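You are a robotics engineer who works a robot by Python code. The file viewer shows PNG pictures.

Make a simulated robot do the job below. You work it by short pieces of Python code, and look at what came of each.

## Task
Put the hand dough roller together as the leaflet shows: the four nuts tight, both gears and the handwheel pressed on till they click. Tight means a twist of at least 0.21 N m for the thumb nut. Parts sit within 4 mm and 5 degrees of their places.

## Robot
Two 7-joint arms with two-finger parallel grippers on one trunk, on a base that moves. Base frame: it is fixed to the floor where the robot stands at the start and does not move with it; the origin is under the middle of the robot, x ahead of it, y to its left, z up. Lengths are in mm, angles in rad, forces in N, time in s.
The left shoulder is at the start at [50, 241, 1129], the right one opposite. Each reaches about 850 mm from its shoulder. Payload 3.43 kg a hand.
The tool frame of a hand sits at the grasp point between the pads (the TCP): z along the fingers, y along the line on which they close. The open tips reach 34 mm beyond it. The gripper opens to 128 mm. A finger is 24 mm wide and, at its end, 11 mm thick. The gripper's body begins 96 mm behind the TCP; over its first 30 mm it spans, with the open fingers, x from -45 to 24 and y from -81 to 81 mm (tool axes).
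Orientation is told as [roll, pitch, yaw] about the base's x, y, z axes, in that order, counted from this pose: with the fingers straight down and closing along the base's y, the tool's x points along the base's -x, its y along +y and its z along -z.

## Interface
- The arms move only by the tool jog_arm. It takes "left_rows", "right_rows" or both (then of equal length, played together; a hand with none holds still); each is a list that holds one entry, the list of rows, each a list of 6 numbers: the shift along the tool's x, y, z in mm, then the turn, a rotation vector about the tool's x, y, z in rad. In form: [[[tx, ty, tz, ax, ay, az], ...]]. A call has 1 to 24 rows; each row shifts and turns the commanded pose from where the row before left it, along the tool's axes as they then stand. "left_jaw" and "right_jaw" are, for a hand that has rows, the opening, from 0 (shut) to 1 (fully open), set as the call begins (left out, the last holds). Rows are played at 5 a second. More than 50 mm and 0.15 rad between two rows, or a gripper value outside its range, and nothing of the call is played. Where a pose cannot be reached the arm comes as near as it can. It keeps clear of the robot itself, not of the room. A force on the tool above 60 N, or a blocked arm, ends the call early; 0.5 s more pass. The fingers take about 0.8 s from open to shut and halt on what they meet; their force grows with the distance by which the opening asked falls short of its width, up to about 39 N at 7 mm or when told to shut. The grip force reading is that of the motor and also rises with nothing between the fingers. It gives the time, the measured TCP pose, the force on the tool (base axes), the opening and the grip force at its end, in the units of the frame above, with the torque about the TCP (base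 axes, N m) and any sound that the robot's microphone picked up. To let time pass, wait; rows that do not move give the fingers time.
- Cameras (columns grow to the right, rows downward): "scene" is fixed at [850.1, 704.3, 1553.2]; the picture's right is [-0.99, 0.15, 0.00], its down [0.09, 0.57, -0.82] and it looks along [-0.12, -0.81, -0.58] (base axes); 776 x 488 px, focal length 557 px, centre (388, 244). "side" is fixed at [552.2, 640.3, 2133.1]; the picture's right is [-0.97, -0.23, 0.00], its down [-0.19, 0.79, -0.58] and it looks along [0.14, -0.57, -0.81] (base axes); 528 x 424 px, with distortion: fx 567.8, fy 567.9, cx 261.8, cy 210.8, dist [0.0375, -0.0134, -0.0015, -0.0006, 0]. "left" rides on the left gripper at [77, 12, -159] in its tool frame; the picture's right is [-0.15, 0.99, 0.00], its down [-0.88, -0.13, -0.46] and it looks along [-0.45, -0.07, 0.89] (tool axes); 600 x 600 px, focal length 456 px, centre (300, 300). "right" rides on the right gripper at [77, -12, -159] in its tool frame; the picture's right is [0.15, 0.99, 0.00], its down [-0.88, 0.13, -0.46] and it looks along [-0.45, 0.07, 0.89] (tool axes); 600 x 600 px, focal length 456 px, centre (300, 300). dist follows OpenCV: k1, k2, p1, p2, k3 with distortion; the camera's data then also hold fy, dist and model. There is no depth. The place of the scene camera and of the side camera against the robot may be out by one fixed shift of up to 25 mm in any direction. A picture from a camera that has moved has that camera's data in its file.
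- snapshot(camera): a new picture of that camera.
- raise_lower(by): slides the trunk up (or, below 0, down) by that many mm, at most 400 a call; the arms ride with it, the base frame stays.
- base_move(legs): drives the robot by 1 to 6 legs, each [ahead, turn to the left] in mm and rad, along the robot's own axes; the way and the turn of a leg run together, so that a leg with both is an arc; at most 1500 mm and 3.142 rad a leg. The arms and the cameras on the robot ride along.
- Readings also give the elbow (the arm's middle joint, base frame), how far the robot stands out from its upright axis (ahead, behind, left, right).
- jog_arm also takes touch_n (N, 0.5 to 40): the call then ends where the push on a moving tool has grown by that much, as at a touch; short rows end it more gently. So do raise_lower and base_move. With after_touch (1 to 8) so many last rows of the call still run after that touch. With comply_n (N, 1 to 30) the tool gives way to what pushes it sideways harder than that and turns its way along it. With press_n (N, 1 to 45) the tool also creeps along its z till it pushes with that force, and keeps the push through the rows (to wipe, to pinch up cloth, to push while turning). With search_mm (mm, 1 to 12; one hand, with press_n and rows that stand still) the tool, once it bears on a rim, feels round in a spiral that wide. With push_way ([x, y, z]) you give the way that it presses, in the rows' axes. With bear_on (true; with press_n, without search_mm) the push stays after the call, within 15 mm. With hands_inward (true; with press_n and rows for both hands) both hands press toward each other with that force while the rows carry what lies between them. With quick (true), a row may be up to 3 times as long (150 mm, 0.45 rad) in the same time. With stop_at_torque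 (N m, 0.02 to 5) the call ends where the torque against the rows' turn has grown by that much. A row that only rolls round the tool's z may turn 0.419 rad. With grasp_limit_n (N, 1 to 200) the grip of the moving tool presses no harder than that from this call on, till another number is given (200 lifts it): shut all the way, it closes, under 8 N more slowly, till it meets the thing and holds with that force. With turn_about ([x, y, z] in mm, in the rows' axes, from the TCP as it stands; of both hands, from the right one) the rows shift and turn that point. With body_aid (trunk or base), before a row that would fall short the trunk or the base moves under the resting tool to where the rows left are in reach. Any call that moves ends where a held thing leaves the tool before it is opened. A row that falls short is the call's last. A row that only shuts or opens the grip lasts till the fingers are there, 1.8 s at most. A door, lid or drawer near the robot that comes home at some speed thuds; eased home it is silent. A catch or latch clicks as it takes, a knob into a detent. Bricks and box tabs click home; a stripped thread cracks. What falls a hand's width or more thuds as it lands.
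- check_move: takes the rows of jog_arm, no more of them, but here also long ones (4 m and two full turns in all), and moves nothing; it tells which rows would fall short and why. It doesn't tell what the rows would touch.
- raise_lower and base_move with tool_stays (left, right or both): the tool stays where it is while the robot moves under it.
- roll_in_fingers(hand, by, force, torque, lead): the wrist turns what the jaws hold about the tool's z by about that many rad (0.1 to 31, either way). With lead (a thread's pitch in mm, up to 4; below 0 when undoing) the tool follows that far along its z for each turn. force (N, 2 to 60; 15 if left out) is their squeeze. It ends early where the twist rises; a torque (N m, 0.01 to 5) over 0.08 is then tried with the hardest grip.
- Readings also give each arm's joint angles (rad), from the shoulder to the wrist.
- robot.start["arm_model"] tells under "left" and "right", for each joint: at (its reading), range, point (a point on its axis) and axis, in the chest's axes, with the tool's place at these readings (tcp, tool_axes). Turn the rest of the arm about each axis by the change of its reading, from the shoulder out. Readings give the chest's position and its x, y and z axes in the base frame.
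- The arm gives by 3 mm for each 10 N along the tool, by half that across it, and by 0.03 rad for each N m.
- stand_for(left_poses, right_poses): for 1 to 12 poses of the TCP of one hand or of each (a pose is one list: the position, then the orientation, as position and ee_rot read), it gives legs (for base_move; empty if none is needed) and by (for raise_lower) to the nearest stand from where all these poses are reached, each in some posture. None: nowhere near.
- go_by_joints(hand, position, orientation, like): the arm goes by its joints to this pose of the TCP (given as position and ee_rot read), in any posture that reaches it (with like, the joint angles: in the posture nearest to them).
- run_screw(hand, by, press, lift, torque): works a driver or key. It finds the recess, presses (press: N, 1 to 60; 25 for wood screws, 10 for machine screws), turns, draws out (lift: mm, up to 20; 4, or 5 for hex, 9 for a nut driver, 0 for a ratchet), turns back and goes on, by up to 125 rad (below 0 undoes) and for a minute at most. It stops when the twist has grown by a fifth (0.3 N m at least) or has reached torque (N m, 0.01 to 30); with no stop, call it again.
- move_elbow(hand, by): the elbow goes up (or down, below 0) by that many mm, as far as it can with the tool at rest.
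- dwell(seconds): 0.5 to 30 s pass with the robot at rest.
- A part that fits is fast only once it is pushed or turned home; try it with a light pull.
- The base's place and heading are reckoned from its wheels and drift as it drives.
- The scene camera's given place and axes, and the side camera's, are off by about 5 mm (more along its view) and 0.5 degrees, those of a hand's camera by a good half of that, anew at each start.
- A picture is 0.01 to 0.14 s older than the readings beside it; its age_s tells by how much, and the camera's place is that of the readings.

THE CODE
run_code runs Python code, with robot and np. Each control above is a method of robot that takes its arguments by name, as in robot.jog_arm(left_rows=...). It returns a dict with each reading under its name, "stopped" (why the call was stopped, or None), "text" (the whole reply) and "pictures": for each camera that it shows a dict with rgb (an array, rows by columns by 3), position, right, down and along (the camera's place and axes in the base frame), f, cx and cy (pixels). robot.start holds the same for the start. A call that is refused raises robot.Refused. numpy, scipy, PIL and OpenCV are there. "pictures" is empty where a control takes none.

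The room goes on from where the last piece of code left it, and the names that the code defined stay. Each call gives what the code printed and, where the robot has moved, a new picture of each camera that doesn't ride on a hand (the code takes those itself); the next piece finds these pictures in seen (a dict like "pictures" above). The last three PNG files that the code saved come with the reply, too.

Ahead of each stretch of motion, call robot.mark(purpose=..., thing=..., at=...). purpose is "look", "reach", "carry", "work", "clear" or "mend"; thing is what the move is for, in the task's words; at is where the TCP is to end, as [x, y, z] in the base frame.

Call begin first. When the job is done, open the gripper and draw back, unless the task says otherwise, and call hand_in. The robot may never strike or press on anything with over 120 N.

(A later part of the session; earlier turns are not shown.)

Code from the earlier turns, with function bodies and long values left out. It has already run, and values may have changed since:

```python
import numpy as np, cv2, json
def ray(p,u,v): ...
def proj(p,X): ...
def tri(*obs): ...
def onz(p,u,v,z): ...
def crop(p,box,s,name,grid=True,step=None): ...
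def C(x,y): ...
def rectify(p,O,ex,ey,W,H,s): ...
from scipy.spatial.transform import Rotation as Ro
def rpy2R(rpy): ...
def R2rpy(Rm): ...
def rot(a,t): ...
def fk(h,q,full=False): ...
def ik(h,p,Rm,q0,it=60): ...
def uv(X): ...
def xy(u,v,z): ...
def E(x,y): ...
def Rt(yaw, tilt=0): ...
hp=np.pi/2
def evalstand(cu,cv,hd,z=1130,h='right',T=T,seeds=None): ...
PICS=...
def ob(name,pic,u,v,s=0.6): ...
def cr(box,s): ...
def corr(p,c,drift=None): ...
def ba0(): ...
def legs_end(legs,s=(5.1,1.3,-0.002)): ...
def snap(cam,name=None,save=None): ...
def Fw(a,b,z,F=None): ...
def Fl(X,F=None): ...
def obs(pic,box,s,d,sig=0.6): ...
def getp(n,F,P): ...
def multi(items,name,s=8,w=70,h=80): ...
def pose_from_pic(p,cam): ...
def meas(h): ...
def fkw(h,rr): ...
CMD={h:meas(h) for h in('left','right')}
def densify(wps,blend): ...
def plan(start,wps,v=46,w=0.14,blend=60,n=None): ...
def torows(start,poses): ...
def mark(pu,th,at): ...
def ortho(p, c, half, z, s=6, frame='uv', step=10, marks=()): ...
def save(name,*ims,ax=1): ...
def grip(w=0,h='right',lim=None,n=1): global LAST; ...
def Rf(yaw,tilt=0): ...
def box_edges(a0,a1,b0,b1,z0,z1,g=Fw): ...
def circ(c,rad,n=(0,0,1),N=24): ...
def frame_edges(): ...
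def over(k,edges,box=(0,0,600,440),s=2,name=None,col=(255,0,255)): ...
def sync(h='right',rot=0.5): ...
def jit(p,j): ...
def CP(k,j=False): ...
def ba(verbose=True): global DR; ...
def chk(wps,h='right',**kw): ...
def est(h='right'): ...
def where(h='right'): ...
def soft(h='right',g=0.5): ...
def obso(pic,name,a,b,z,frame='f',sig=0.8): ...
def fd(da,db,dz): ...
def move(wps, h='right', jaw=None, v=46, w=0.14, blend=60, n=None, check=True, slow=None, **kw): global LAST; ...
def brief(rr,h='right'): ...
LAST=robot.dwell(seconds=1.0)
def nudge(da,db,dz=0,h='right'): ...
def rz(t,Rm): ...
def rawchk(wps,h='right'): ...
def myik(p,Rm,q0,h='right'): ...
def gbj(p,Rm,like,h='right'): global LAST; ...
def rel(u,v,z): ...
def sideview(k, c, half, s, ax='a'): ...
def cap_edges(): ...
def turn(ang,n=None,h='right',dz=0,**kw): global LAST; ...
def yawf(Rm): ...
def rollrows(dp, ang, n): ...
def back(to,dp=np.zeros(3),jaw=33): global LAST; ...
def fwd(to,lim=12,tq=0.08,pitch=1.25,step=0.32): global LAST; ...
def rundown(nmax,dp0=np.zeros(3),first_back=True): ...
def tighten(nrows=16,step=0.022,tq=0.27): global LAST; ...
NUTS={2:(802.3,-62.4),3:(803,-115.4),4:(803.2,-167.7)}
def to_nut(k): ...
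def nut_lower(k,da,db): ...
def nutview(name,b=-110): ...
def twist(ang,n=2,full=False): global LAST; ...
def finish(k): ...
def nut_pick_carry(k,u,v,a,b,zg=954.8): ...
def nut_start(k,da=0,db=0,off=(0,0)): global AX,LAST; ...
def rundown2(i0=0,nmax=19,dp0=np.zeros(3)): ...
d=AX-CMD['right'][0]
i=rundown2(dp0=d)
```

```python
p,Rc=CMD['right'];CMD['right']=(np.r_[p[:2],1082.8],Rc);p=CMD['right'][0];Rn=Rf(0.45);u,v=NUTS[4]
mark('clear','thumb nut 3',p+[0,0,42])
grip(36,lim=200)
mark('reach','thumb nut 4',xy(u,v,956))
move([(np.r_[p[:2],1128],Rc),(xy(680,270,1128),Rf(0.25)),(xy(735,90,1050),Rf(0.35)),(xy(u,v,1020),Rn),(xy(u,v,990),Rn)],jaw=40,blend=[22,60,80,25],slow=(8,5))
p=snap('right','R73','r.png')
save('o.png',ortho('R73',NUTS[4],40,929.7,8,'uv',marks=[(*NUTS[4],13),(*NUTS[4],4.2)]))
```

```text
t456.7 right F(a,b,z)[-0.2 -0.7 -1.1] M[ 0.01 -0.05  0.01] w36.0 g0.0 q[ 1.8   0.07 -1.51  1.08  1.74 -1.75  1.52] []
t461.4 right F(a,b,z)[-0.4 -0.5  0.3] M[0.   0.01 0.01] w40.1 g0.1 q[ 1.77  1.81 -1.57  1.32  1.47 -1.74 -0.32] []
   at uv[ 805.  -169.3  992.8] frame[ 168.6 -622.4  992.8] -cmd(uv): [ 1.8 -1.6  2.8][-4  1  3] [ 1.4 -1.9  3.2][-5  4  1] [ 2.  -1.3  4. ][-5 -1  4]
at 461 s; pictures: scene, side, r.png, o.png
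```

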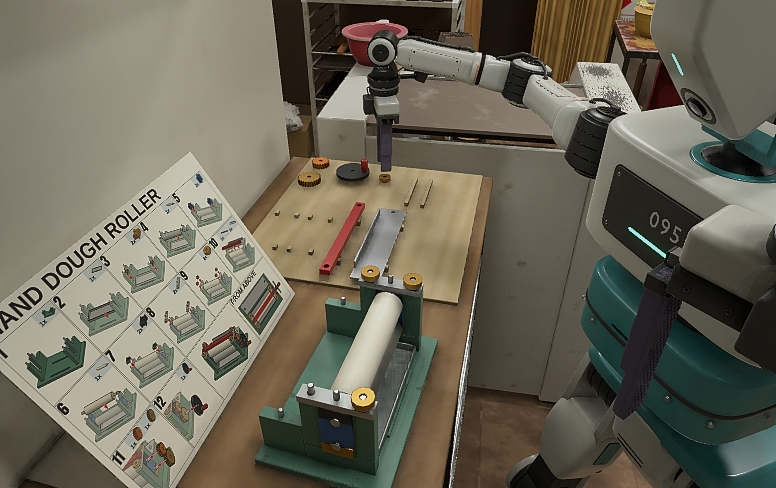

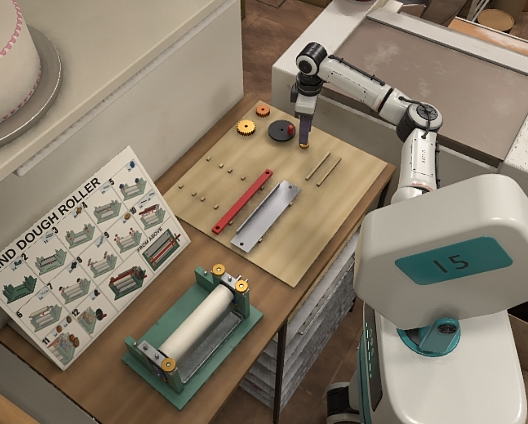

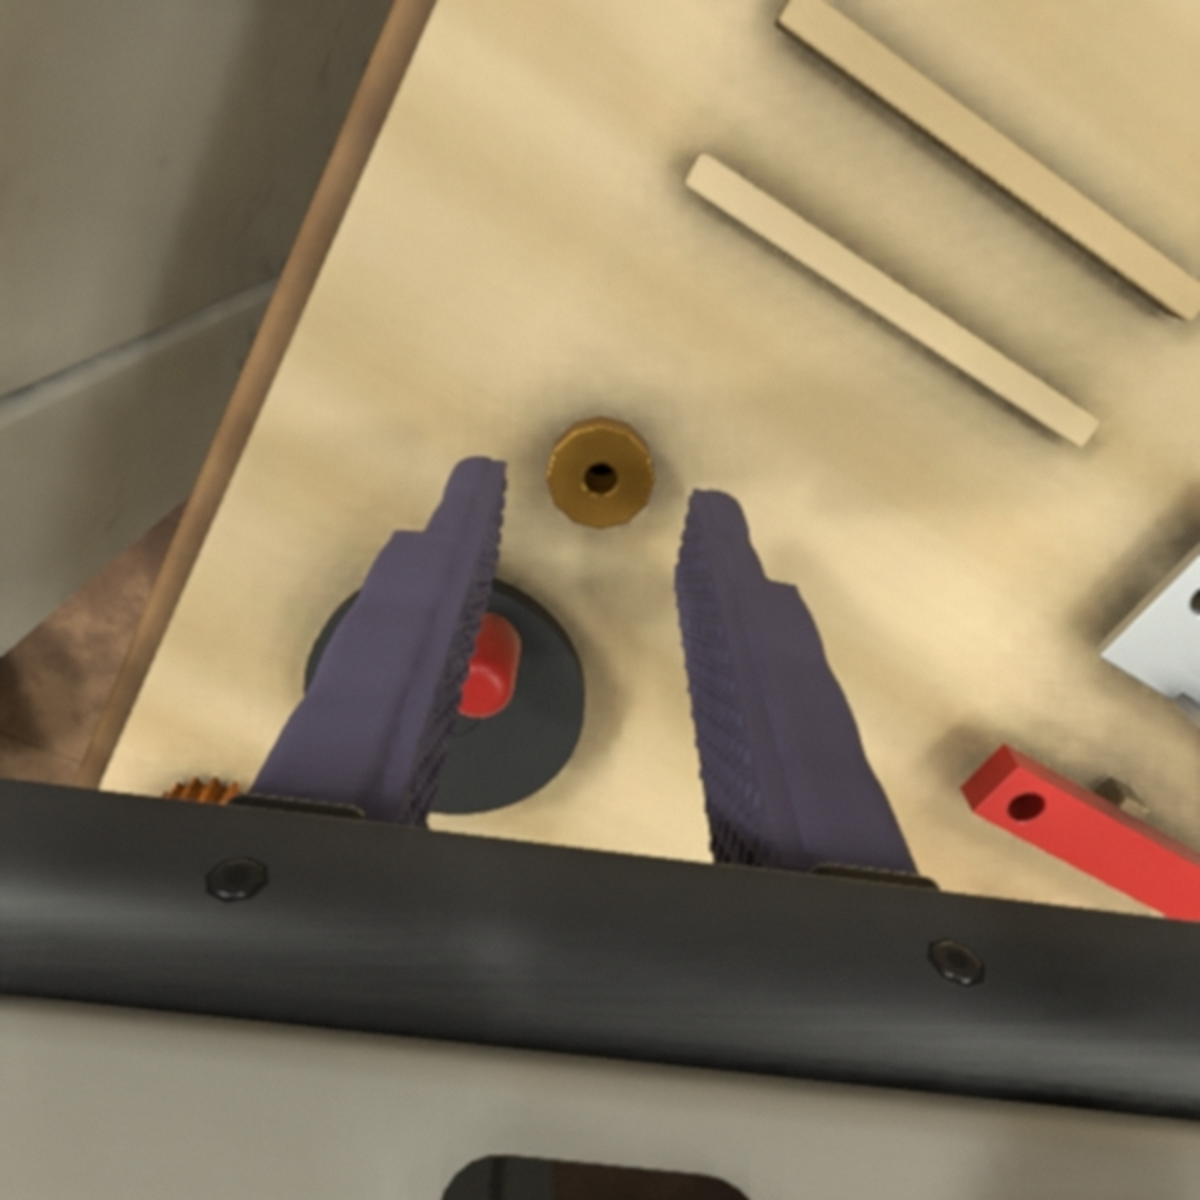

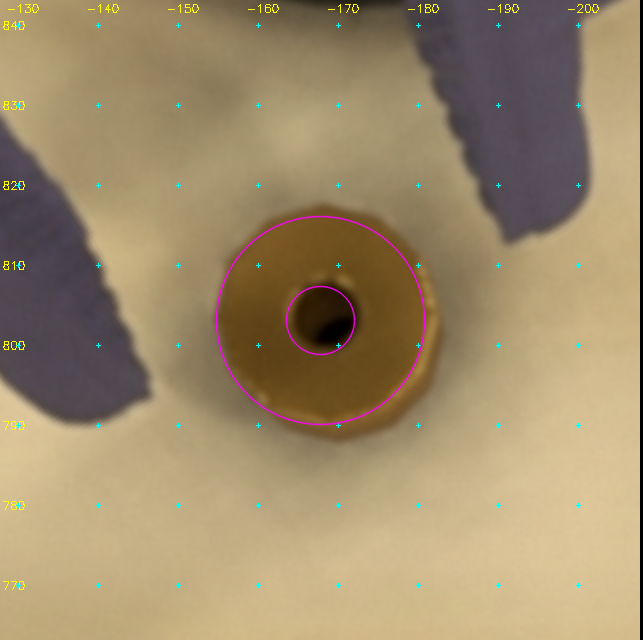

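```python
pg=rel(803.9,-168.4,953.6);Rn=CMD['right'][1]
move([(pg,Rn)],v=16,check=False)
grip(0,lim=200)
snap('right','G4')
a,b=32,110;R2=Rf(0.78)
mark('carry','thumb nut 4',Fw(a,b,1088))
move([(pg+[0,0,50],Rn),(xy(720,80,1028),Rf(0.6)),(xy(680,270,1127),R2),(Fw(a,b,1127),R2),(Fw(a,b,1103),R2)],blend=[28,80,60,14],slow=(12,5))
p=snap('right','R74','r.png')
nutview('R74',110)
```

```text
t462.9 right F(a,b,z)[-0.6 -0.2 -0.5] M[-0.01  0.   -0.01] w40.1 g0.0 q[ 1.73  1.83 -1.66  1.34  1.51 -1.63 -0.31] []
   at uv[ 803.7 -166.8  956.2] frame[ 167.2 -620.   956.2] -cmd(uv): [1.6 0.  2.6][-5  3  2] [ 0.5 -0.8  4.3][-5  2  1] [-0.  -0.9  4.1][-4  3  0]
t463.6 right F(a,b,z)[-0.2  0.6 -0.1] M[ 0.02 -0.   -0.03] w25.0 g38.8 q[ 1.73  1.83 -1.66  1.34  1.51 -1.62 -0.31] []
t468.6 right F(a,b,z)[-0.7  0.5 -0.1] M[-0.02 -0.02  0.02] w25.0 g39.1 q[ 1.86  0.02 -1.58  0.77  1.78 -1.78  0.63] []
   at uv[ 703.5  570.5 1101.4] frame[  31.6  111.6 1101.4] -cmd(uv): [-0.3  1.6 -1.6][-7  6  0] [-0.3 -0.3 -2.5][-8  5 -1] [-0.3  0.4 -0.8][-6  5  0]
[  31.59568431  111.60203837 1101.41343198]
at 469 s; pictures: scene, side, r.png, o.png
```

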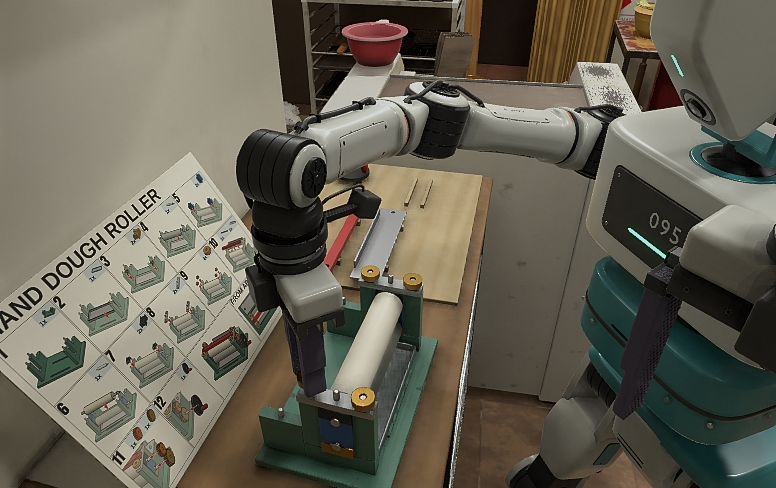

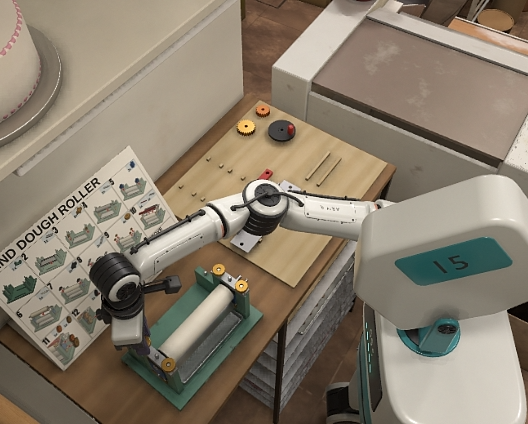

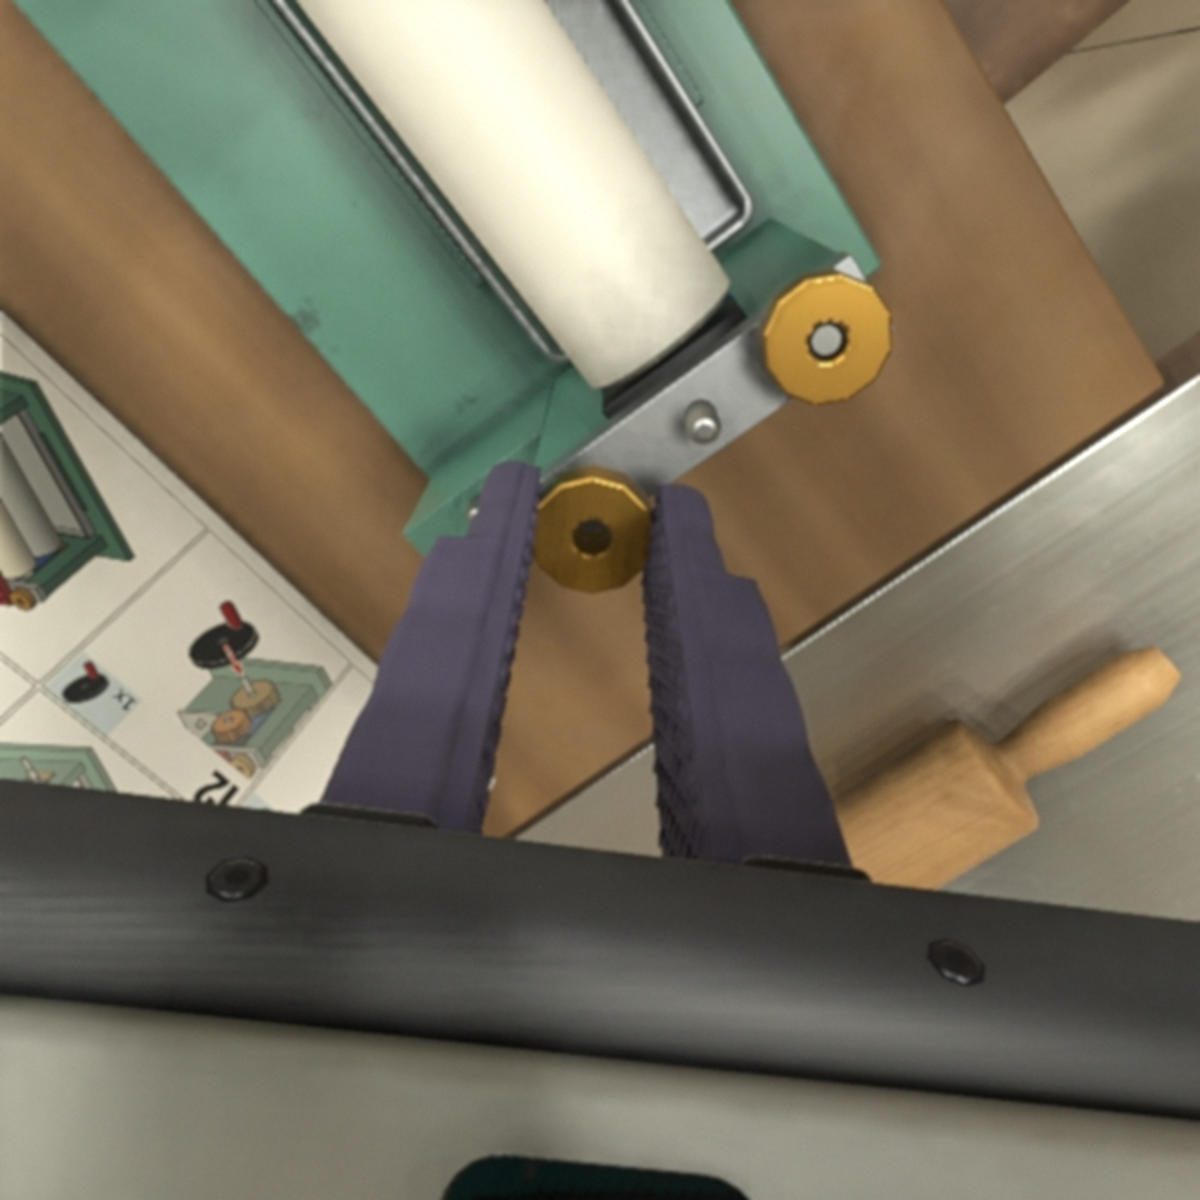

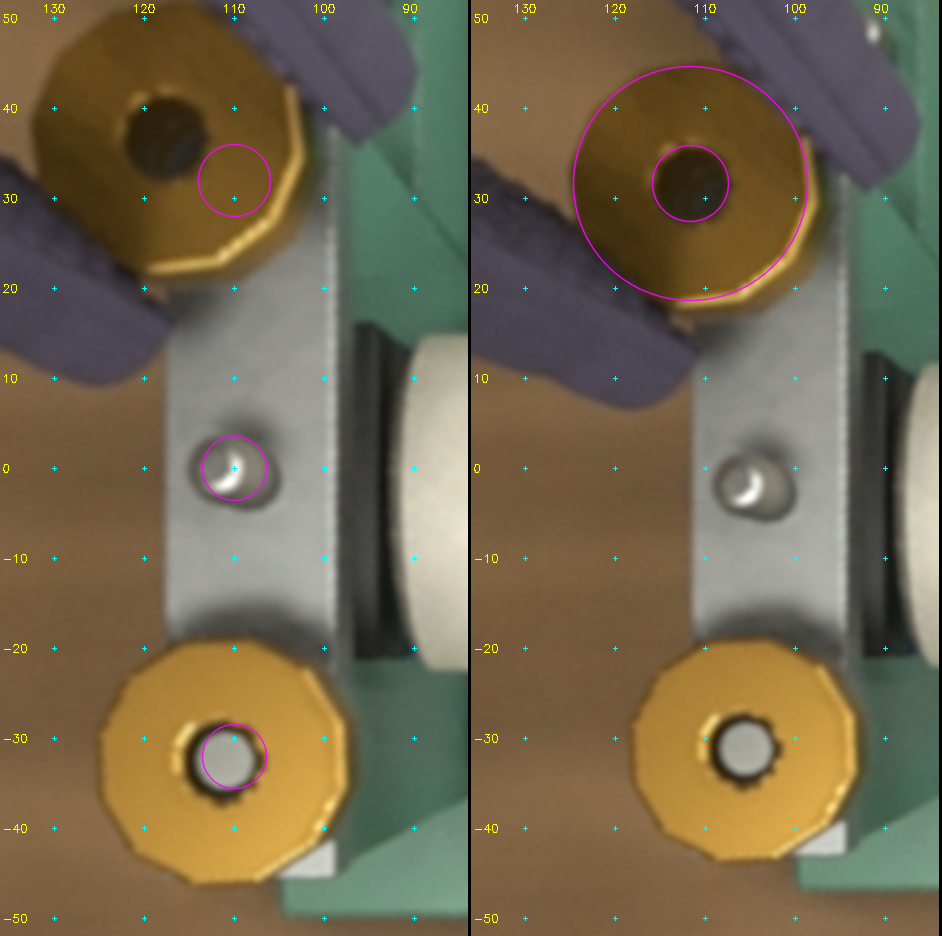

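```python
nut_lower(4,0.3,-0.1)
p=snap('right','R75')
nutview('R75',110)
z=np.mean([e[0][2] for e in est('right')])
if z<1092.5:
    nut_start(4);p=snap('right','R76','r.png')
```

```text
t470.0 right F(a,b,z)[-0.6 -0.5  0.5] M[-0.03  0.01 -0.02] w25.0 g38.7 q[ 1.85  0.02 -1.58  0.78  1.77 -1.77  0.63] ["stopped in row 4 (right hand): the force on the tool changed by as much as was asked; the commanded pose now lies on the row's line, as far along as the tool go"]
   at uv[ 707.   567.8 1096.5] frame[  35.2  109.1 1096.5] -cmd(uv): [ 2.9 -0.9  0. ][-8  4 -1] [2.3 0.2 0.5][-8  5 -1] [ 1.7 -0.6  2. ][-7  5 -1]
[  35.24725104  109.12046688 1096.53793198]
at 470 s; pictures: scene, side, o.png
```

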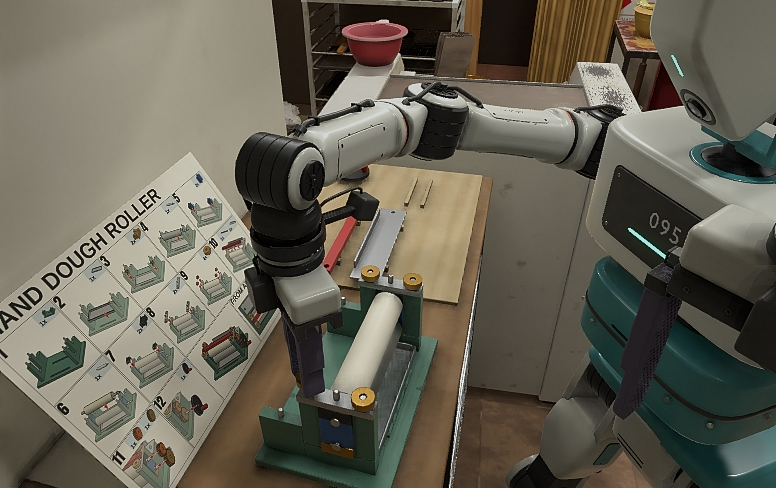

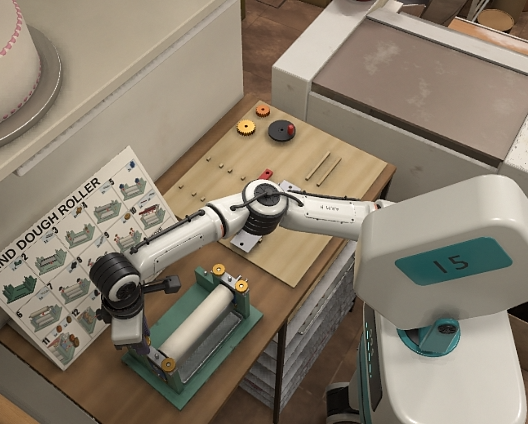

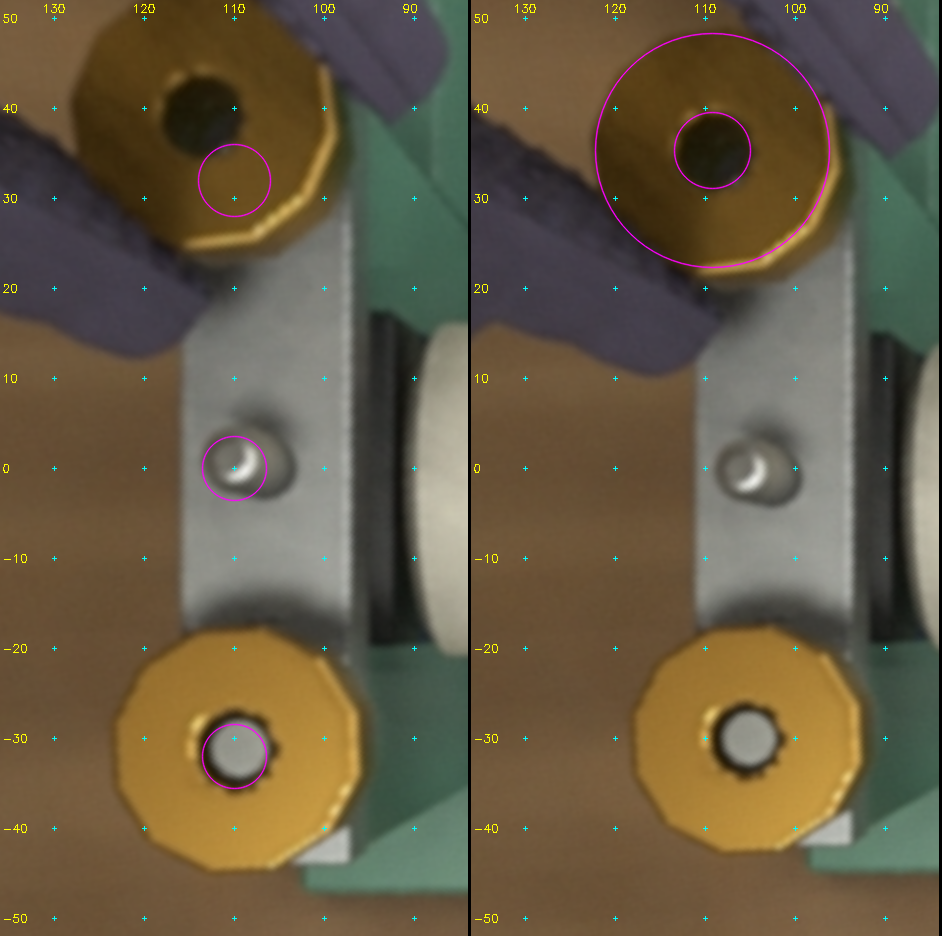

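```python
nut_start(4,-2.1,0.7);p=snap('right','R76','r.png')
```

```text
t471.8 right F(a,b,z)[0.7 1.5 5.4] M[-0.07 -0.02  0.01] w25.0 g39.1 q[ 1.82  0.04 -1.56  0.81  1.74 -1.77  2.21] []
   at uv[ 704.2  569.  1089. ] frame[  32.4  110.2 1089. ] -cmd(uv): [ 2.2 -0.5 -7.6][-4  5 -1] [ 1.3 -1.2 -5.5][-2  5  1] [ 0.9 -0.8 -5.3][-3  4  3]
yaw -0.7859192220212432 z 1090.4217450092747
at 472 s; pictures: scene, side, r.png
```

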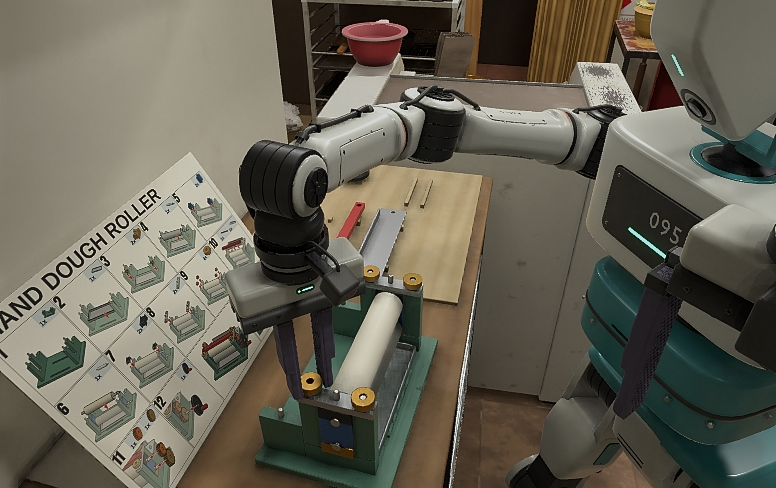

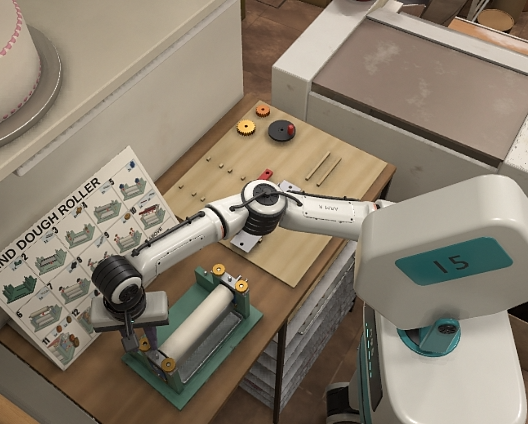

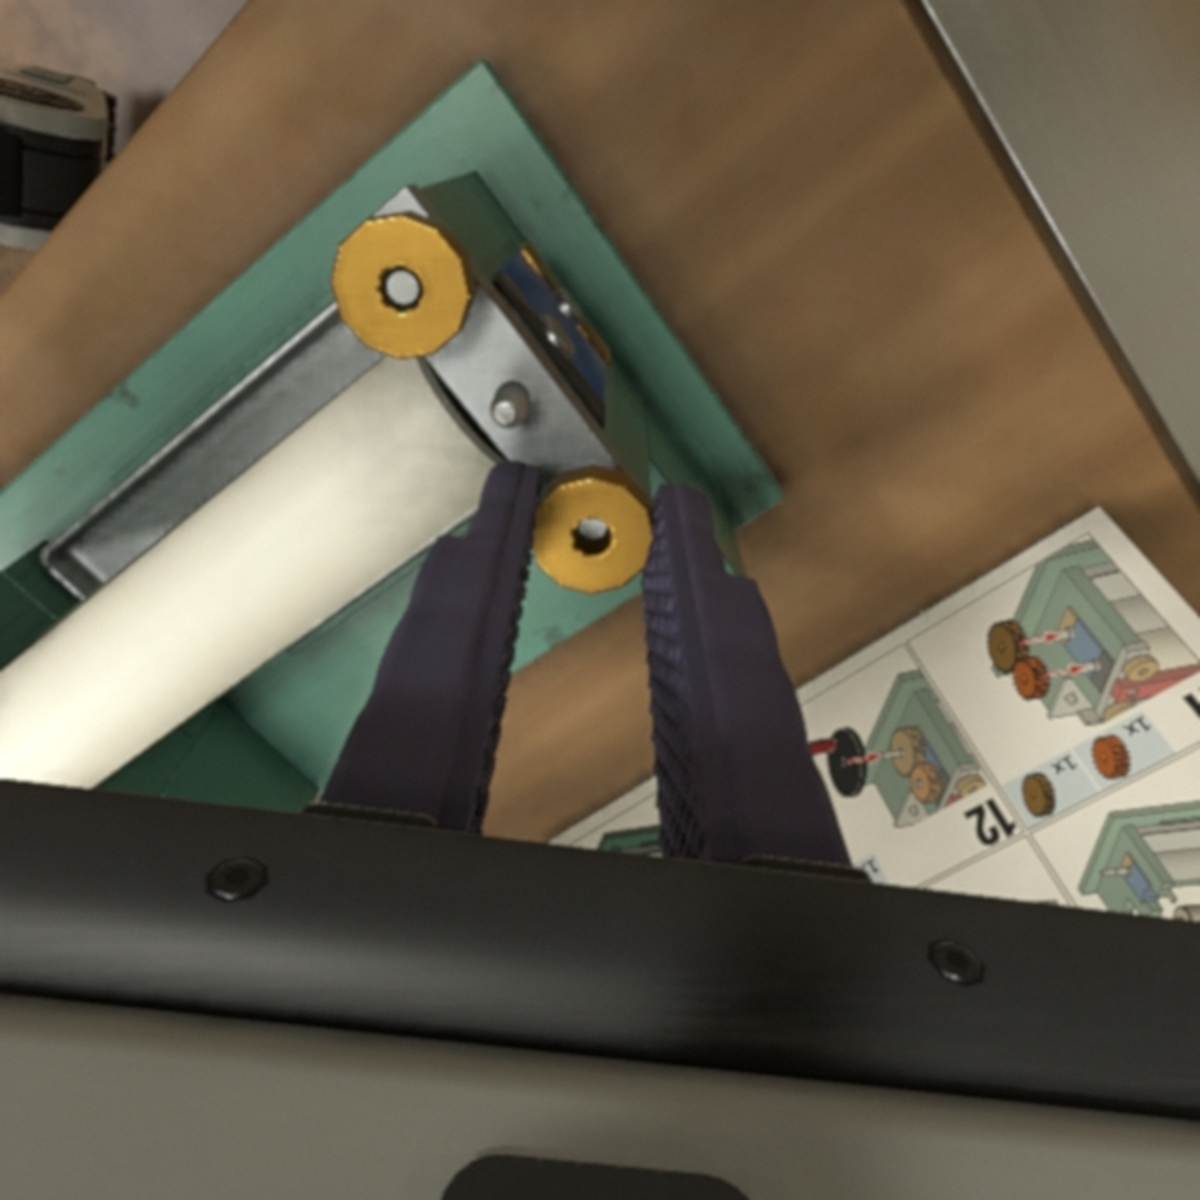

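```python
def finish(k):
    mark('work',f'thumb nut {k}: tighten',CMD['right'][0])
    M=twist(0.12,full=True)
    if M<0.05: return False
    for i in range(4):
        if M>=0.28: return True
        if yawf(CMD['right'][1])<-0.85: return None
        M=twist(min(0.17,(0.33-M)/1.3))
    return M>=0.28
d=np.array([0,0,1088.6-CMD['right'][0][2]])+fd(0.1,0.15,0)
i=rundown2(dp0=d);print(i)
if i is not None and i>=14: print(finish(4))
p=snap('right','R77','r.png')
```

```text
t475.9 yaw-0.79 at[  33.   108.  1088.1] F[-0.  -2.3  3.8] Mz0.01 w25.4 g10.5  []
t480.1 yaw-0.79 at[  33.1  109.6 1087.3] F[ 0.7 -2.   1.9] Mz0.02 w25.3 g11.3  []
t484.2 yaw-0.79 at[  31.6  109.  1085.9] F[2.7 0.4 0. ] Mz0.0 w25.4 g11.3  []
t488.4 yaw-0.79 at[  31.9  110.3 1087.8] F[-1.5 -0.8  0.1] Mz0.03 w25.7 g11.0  []
t492.8 yaw-0.79 at[  32.5  109.1 1085.2] F[ 1.2 -2.5  0.2] Mz0.0 w25.7 g11.2  []
t497.4 yaw-0.78 at[  32.8  110.  1085.3] F[-0.8 -3.6  0. ] Mz0.02 w25.6 g9.8  []
t501.3 yaw-0.79 at[  30.8  108.9 1088. ] F[-0.8  2.5  2.4] Mz0.07 w25.7 g10.9  []
t505.6 yaw-0.79 at[  31.3  110.4 1085.5] F[-3.3 -0.4  0. ] Mz0.06 w25.7 g11.8  []
t510.1 yaw-0.79 at[  32.1  111.1 1085.4] F[-1.   3.2  3.1] Mz0.03 w25.5 g11.1  []
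t514.9 yaw-0.78 at[  32.2  109.9 1083.9] F[-1.1 -1.6 -2.8] Mz-0.02 w25.2 g11.2  []
t519.7 yaw-0.78 at[  30.9  111.9 1084.9] F[-2.2  1.   0.8] Mz0.05 w25.4 g11.3  []
t524.0 yaw-0.79 at[  31.9  110.5 1083.8] F[-1.8  2.3 -0.2] Mz0.01 w25.5 g11.2  []
t528.5 yaw-0.78 at[  33.3  109.2 1084.2] F[ 2.3  0.8 -0.6] Mz0.04 w25.2 g11.1  []
t533.0 yaw-0.78 at[  30.8  110.7 1082.8] F[1.1 0.8 1. ] Mz0.0 w25.6 g9.2  []
t536.9 yaw-0.79 at[  30.5  110.6 1084.2] F[0.6 3.3 2.5] Mz0.05 w25.6 g11.8  []
t542.1 yaw-0.23 at[  31.8  109.4 1082.7] F[ 0.1  0.2 -0.5] Mz-0.03 w25.4 g11.0 stopped in row 8 (right hand): the torque grew by the amount asked; the commanded pose is  []
15
t543.3 right F(a,b,z)[0.6 0.9 0.3] M[-0.01  0.04  0.18] w25.2 g37.0 q[ 1.78  0.04 -1.48  0.82  1.66 -1.79  1.78] []
yaw -0.34 Mz 0.18
t544.2 right F(a,b,z)[0.  0.4 0. ] M[-0.07 -0.04  0.26] w25.2 g36.7 q[ 1.78  0.04 -1.48  0.83  1.66 -1.79  1.89] []
yaw -0.45 Mz 0.26
t545.1 right F(a,b,z)[0.2 0.2 0.2] M[ 0.05 -0.11  0.31] w25.2 g36.8 q[ 1.78  0.04 -1.47  0.83  1.65 -1.79  1.94] []
yaw -0.503 Mz 0.31
True
at 545 s; pictures: scene, side, r.png
```

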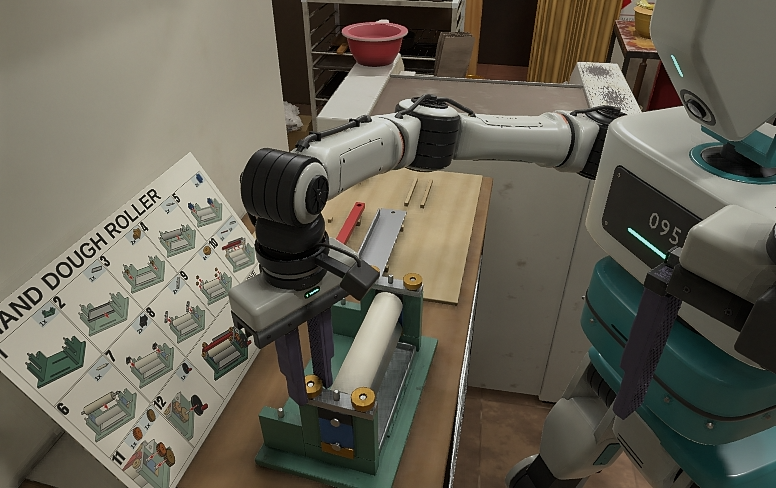

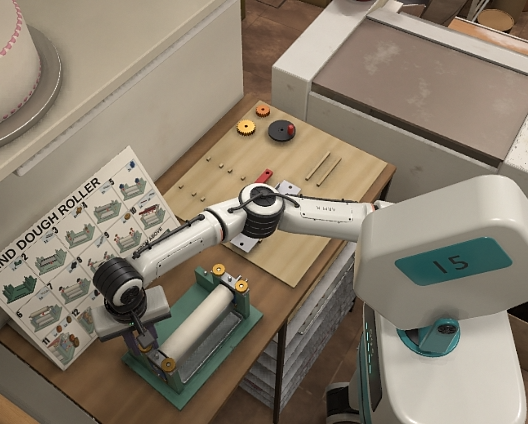

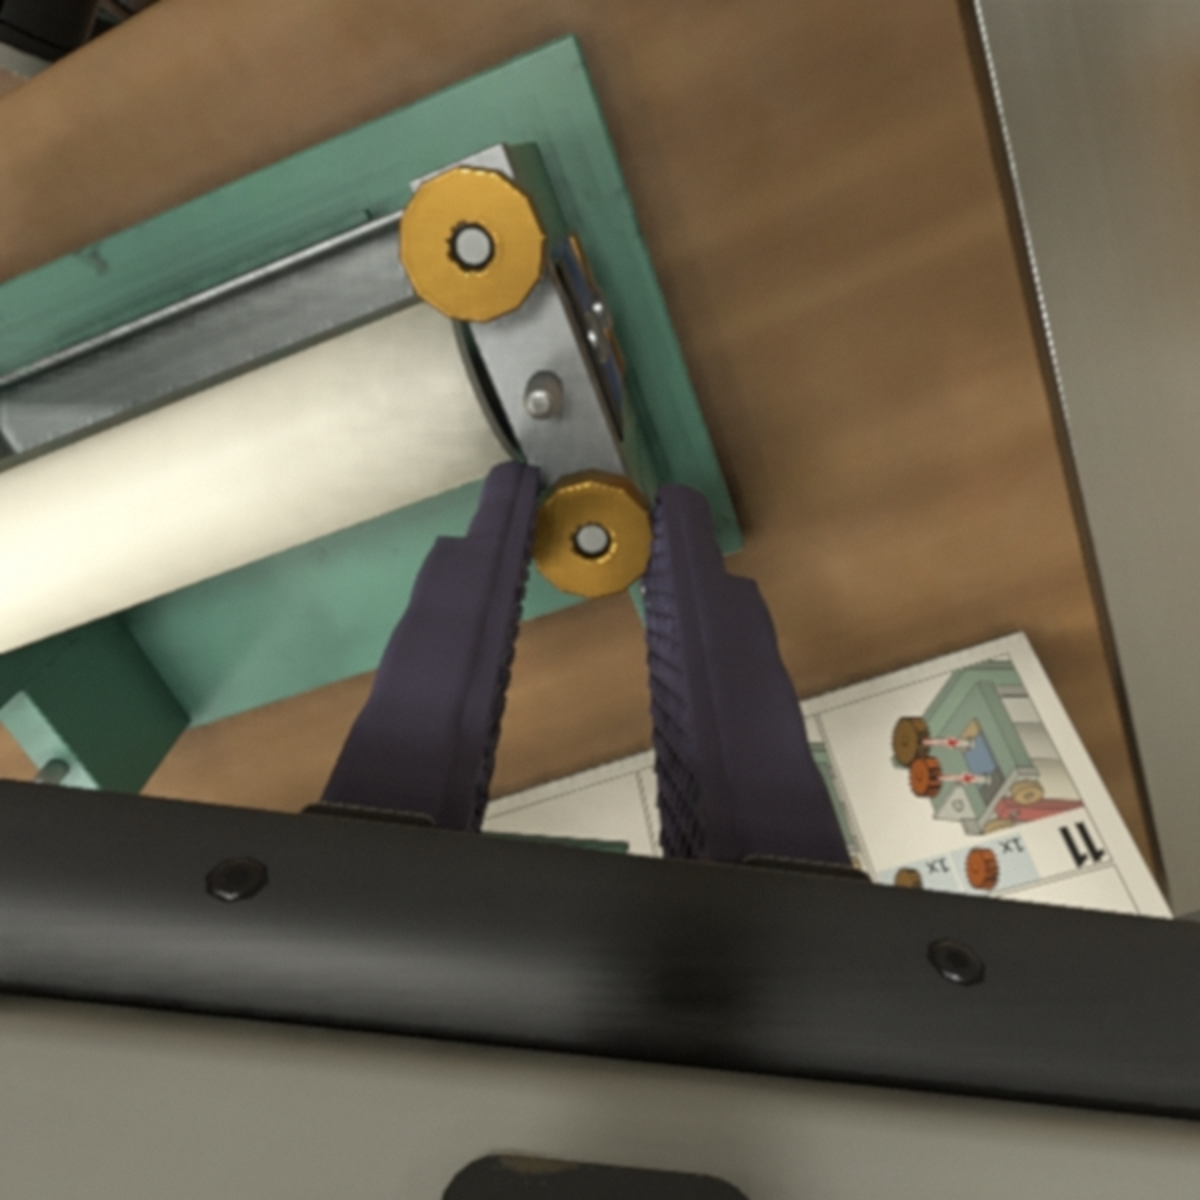

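```python
p,Rc=CMD['right'];CMD['right']=(np.r_[p[:2],1082.8],Rc);p=CMD['right'][0]
Rn=Rt(hp+0.015);u,v=820.2,98.1
mark('clear','thumb nut 4',p+[0,0,42])
grip(36,lim=200)
mark('reach','red bar',xy(u,v,962))
move([(np.r_[p[:2],1128],Rc),(xy(715,300,1128),Rf(0.65)),(xy(u,v,1035),Rn),(xy(u,v,1002),Rn)],jaw=42,blend=[22,80,30],slow=(8,5))
p=snap('right','R78','r.png')
save('o.png',ortho('R78',(790,98),(80,150),940,4,'uv'))
```

```text
t545.9 right F(a,b,z)[ 0.2 -0.5 -0.4] M[-0.01 -0.03  0.01] w36.1 g0.2 q[ 1.78  0.04 -1.47  0.83  1.65 -1.79  1.96] []
t550.4 right F(a,b,z)[-0.9  0.  -0.5] M[-0.02  0.01  0.  ] w42.2 g0.0 q[ 1.69  1.42 -1.55  1.65  1.6  -1.72 -0.77] []
   at uv[ 823.5   97.3 1004.5] frame[ 174.2 -355.2 1004.5] -cmd(uv): [ 3.3 -0.8  2.5][-4  3  2] [ 4.9 -2.4  3.3][-5  2  2] [ 4.4 -2.6  2.6][-4  3  2]
at 550 s; pictures: scene, side, r.png, o.png
```

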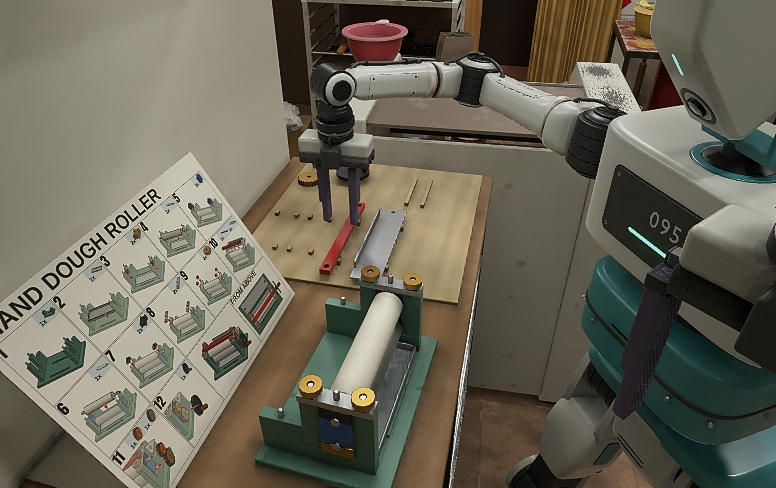

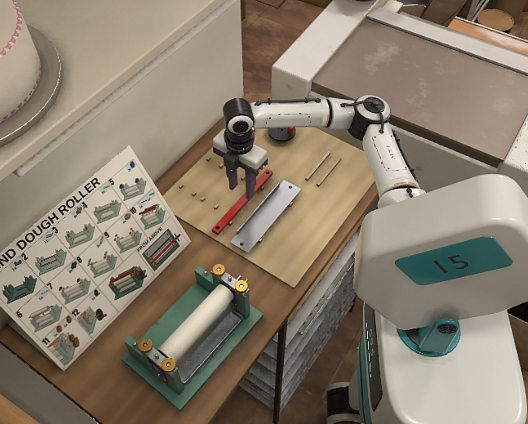

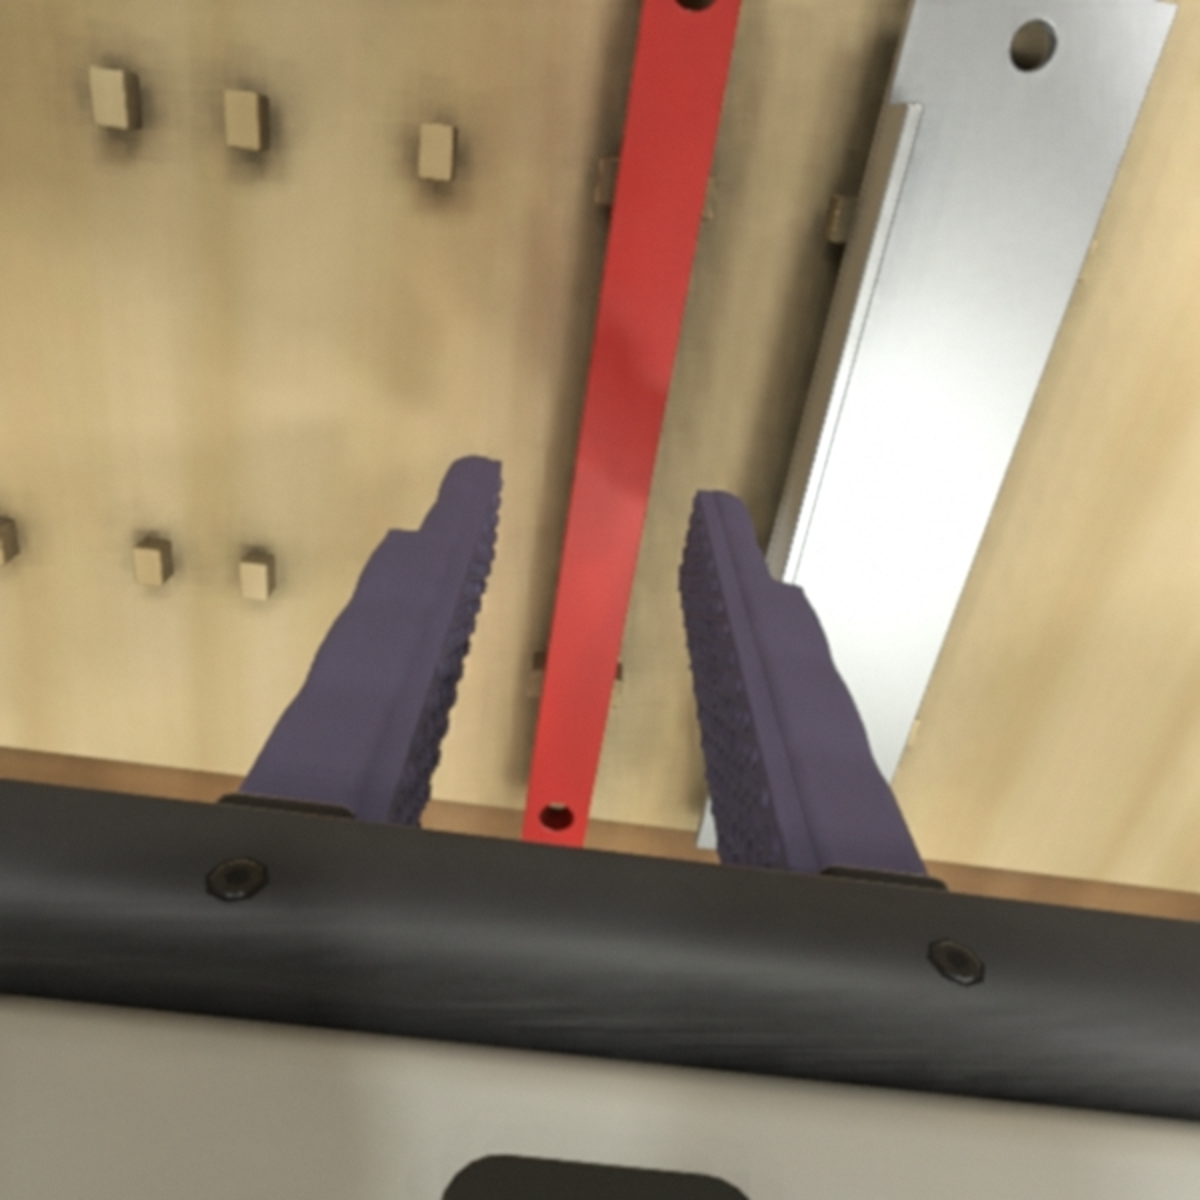

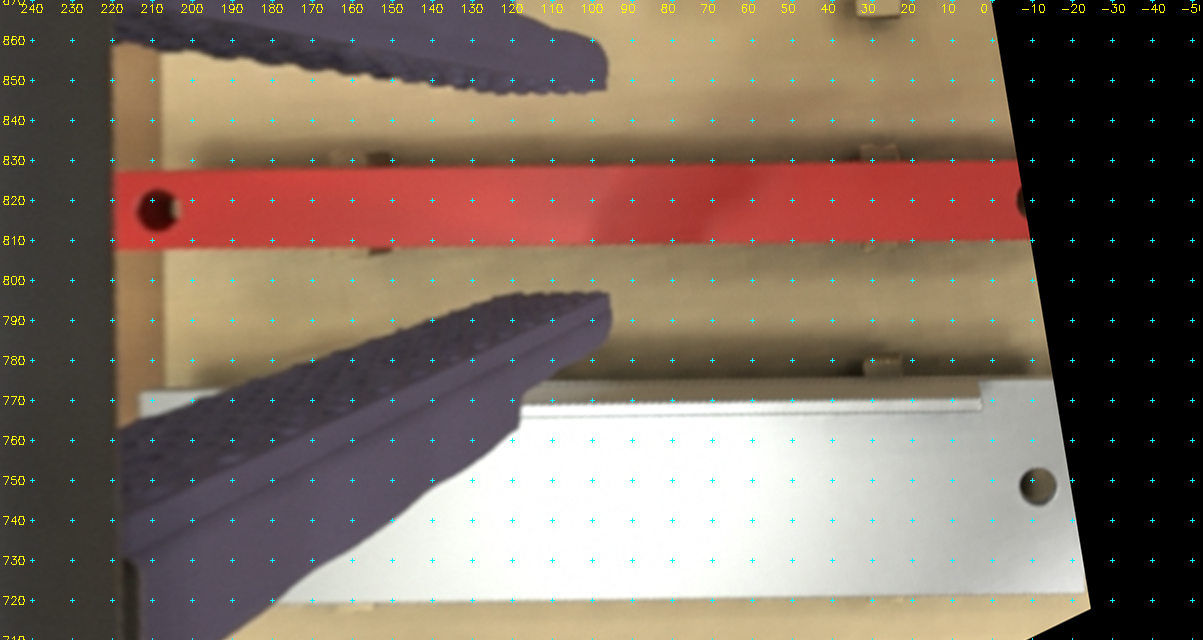

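```python
soft('right',0.85)
pg=rel(818.8,98.5,962);Rn=rz(-0.005,CMD['right'][1])
move([(pg,Rn)],v=16,check=False)
grip(0,lim=200)
snap('right','G5','r.png')
R2=Rf(hp)
W=[(pg+[0,0,50],Rn),(xy(725,105,1030),Rn),(xy(690,215,1118),R2),(Fw(0,-60,1128),R2),(Fw(0,0,1128),R2),(Fw(0,0,1100),R2)]
chk(W,blend=[25,50,50,30,14])
```

```text
t551.7 right F(a,b,z)[-0.9  1.1 -0.1] M[-0.02  0.01  0.02] w42.2 g0.1 q[ 1.61  1.44 -1.58  1.69  1.58 -1.6  -0.76] []
   at uv[819.2  97.6 963.3] frame[ 169.9 -355.2  963.3] -cmd(uv): [ 0.2 -0.3  1.3][-2  0  5] [-0.4 -0.9  0.7][-2  1  6] [ 0.6 -2.   1.1][-1  1  4]
t552.9 right F(a,b,z)[-0.2  0.2  1.1] M[-0.03  0.01  0.01] w19.0 g39.0 q[ 1.61  1.44 -1.58  1.69  1.58 -1.6  -0.76] []
14 every row is in reach
at 553 s; pictures: scene, side, r.png
```

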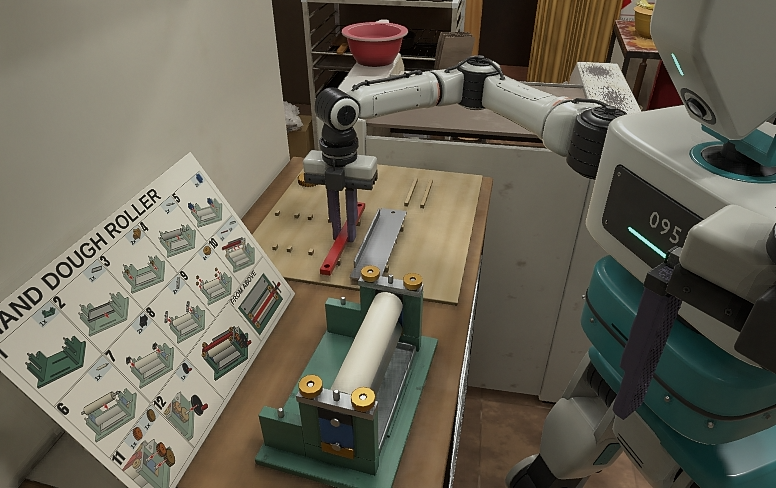

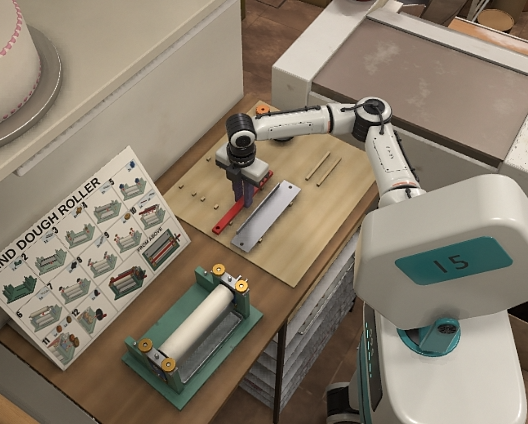

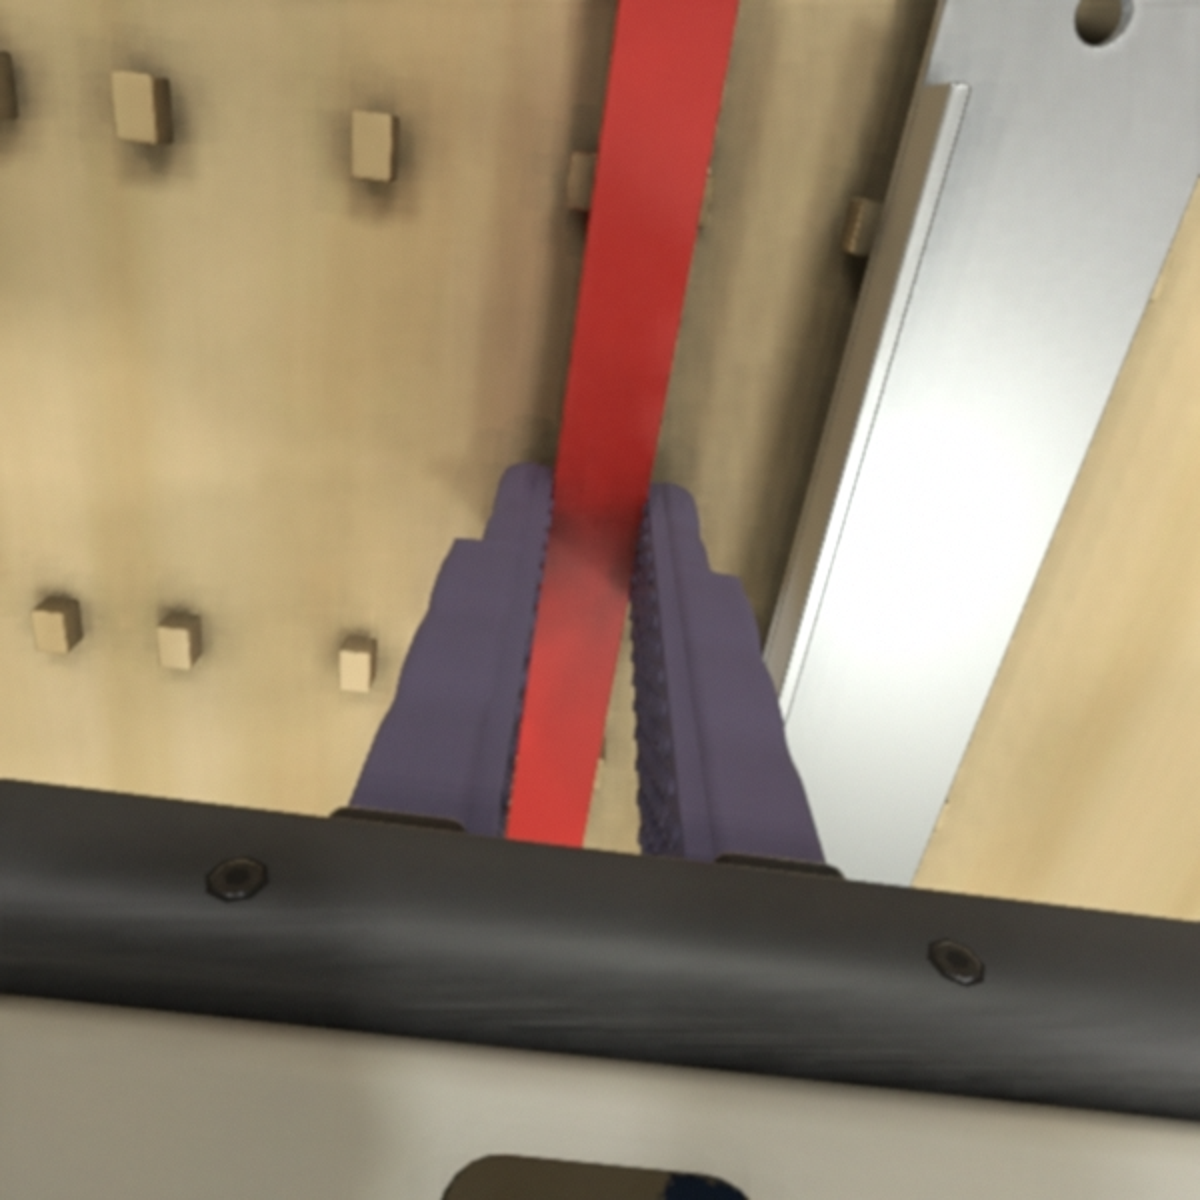

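```python
A=ortho('R78',(810,60),(95,90),922,5,'uv')
B=ortho('G5',(810,60),(95,90),922,5,'uv')
save('o.png',A,B,ax=1)
for k in ['R78','G5']:
    print(k,uv(pose_from_pic(PICS[k],'right')[0]).round(1))
# plate hole and pegs, pixel centres (600 px pictures)
for nm,z,a,b in [('plate hole',931,(1033/2,44/2),(1103/2,12/2)),('peg1',922,(436/2,152/2),(373/2,146/2)),('peg2',922,(243/2,119/2),(134/2,107/2)),('peg3',922,(256/2,582/2),(355/2,678/2))]:
    print(nm,uv(onz(CP('R78'),a[0]-.25,a[1]-.25,z)).round(1),uv(onz(CP('G5'),b[0]-.25,b[1]-.25,z)).round(1))
print(uv(onz(CP('R78'),556/2-.25,817/2-.25,940)),uv(onz(CP('R78'),693/2-.25,10/2-.25,940)))
```

```text
R78 [ 823.5   97.3 1004.5]
G5 [819.2  97.5 963.4]
plate hole [744.9 -13.1 931. ] [746.  -13.6 931. ]
peg1 [872.5  29.3 922. ] [873.7  28.7 922. ]
peg2 [917.6  29.7 922. ] [919.6  29.4 922. ]
peg3 [915.4 151.3 922. ] [872.2 152.6 922. ]
[817.3941851  208.47243676 940.        ] [819.40802621  -6.25265505 940.        ]
at 553 s; pictures: o.png
```

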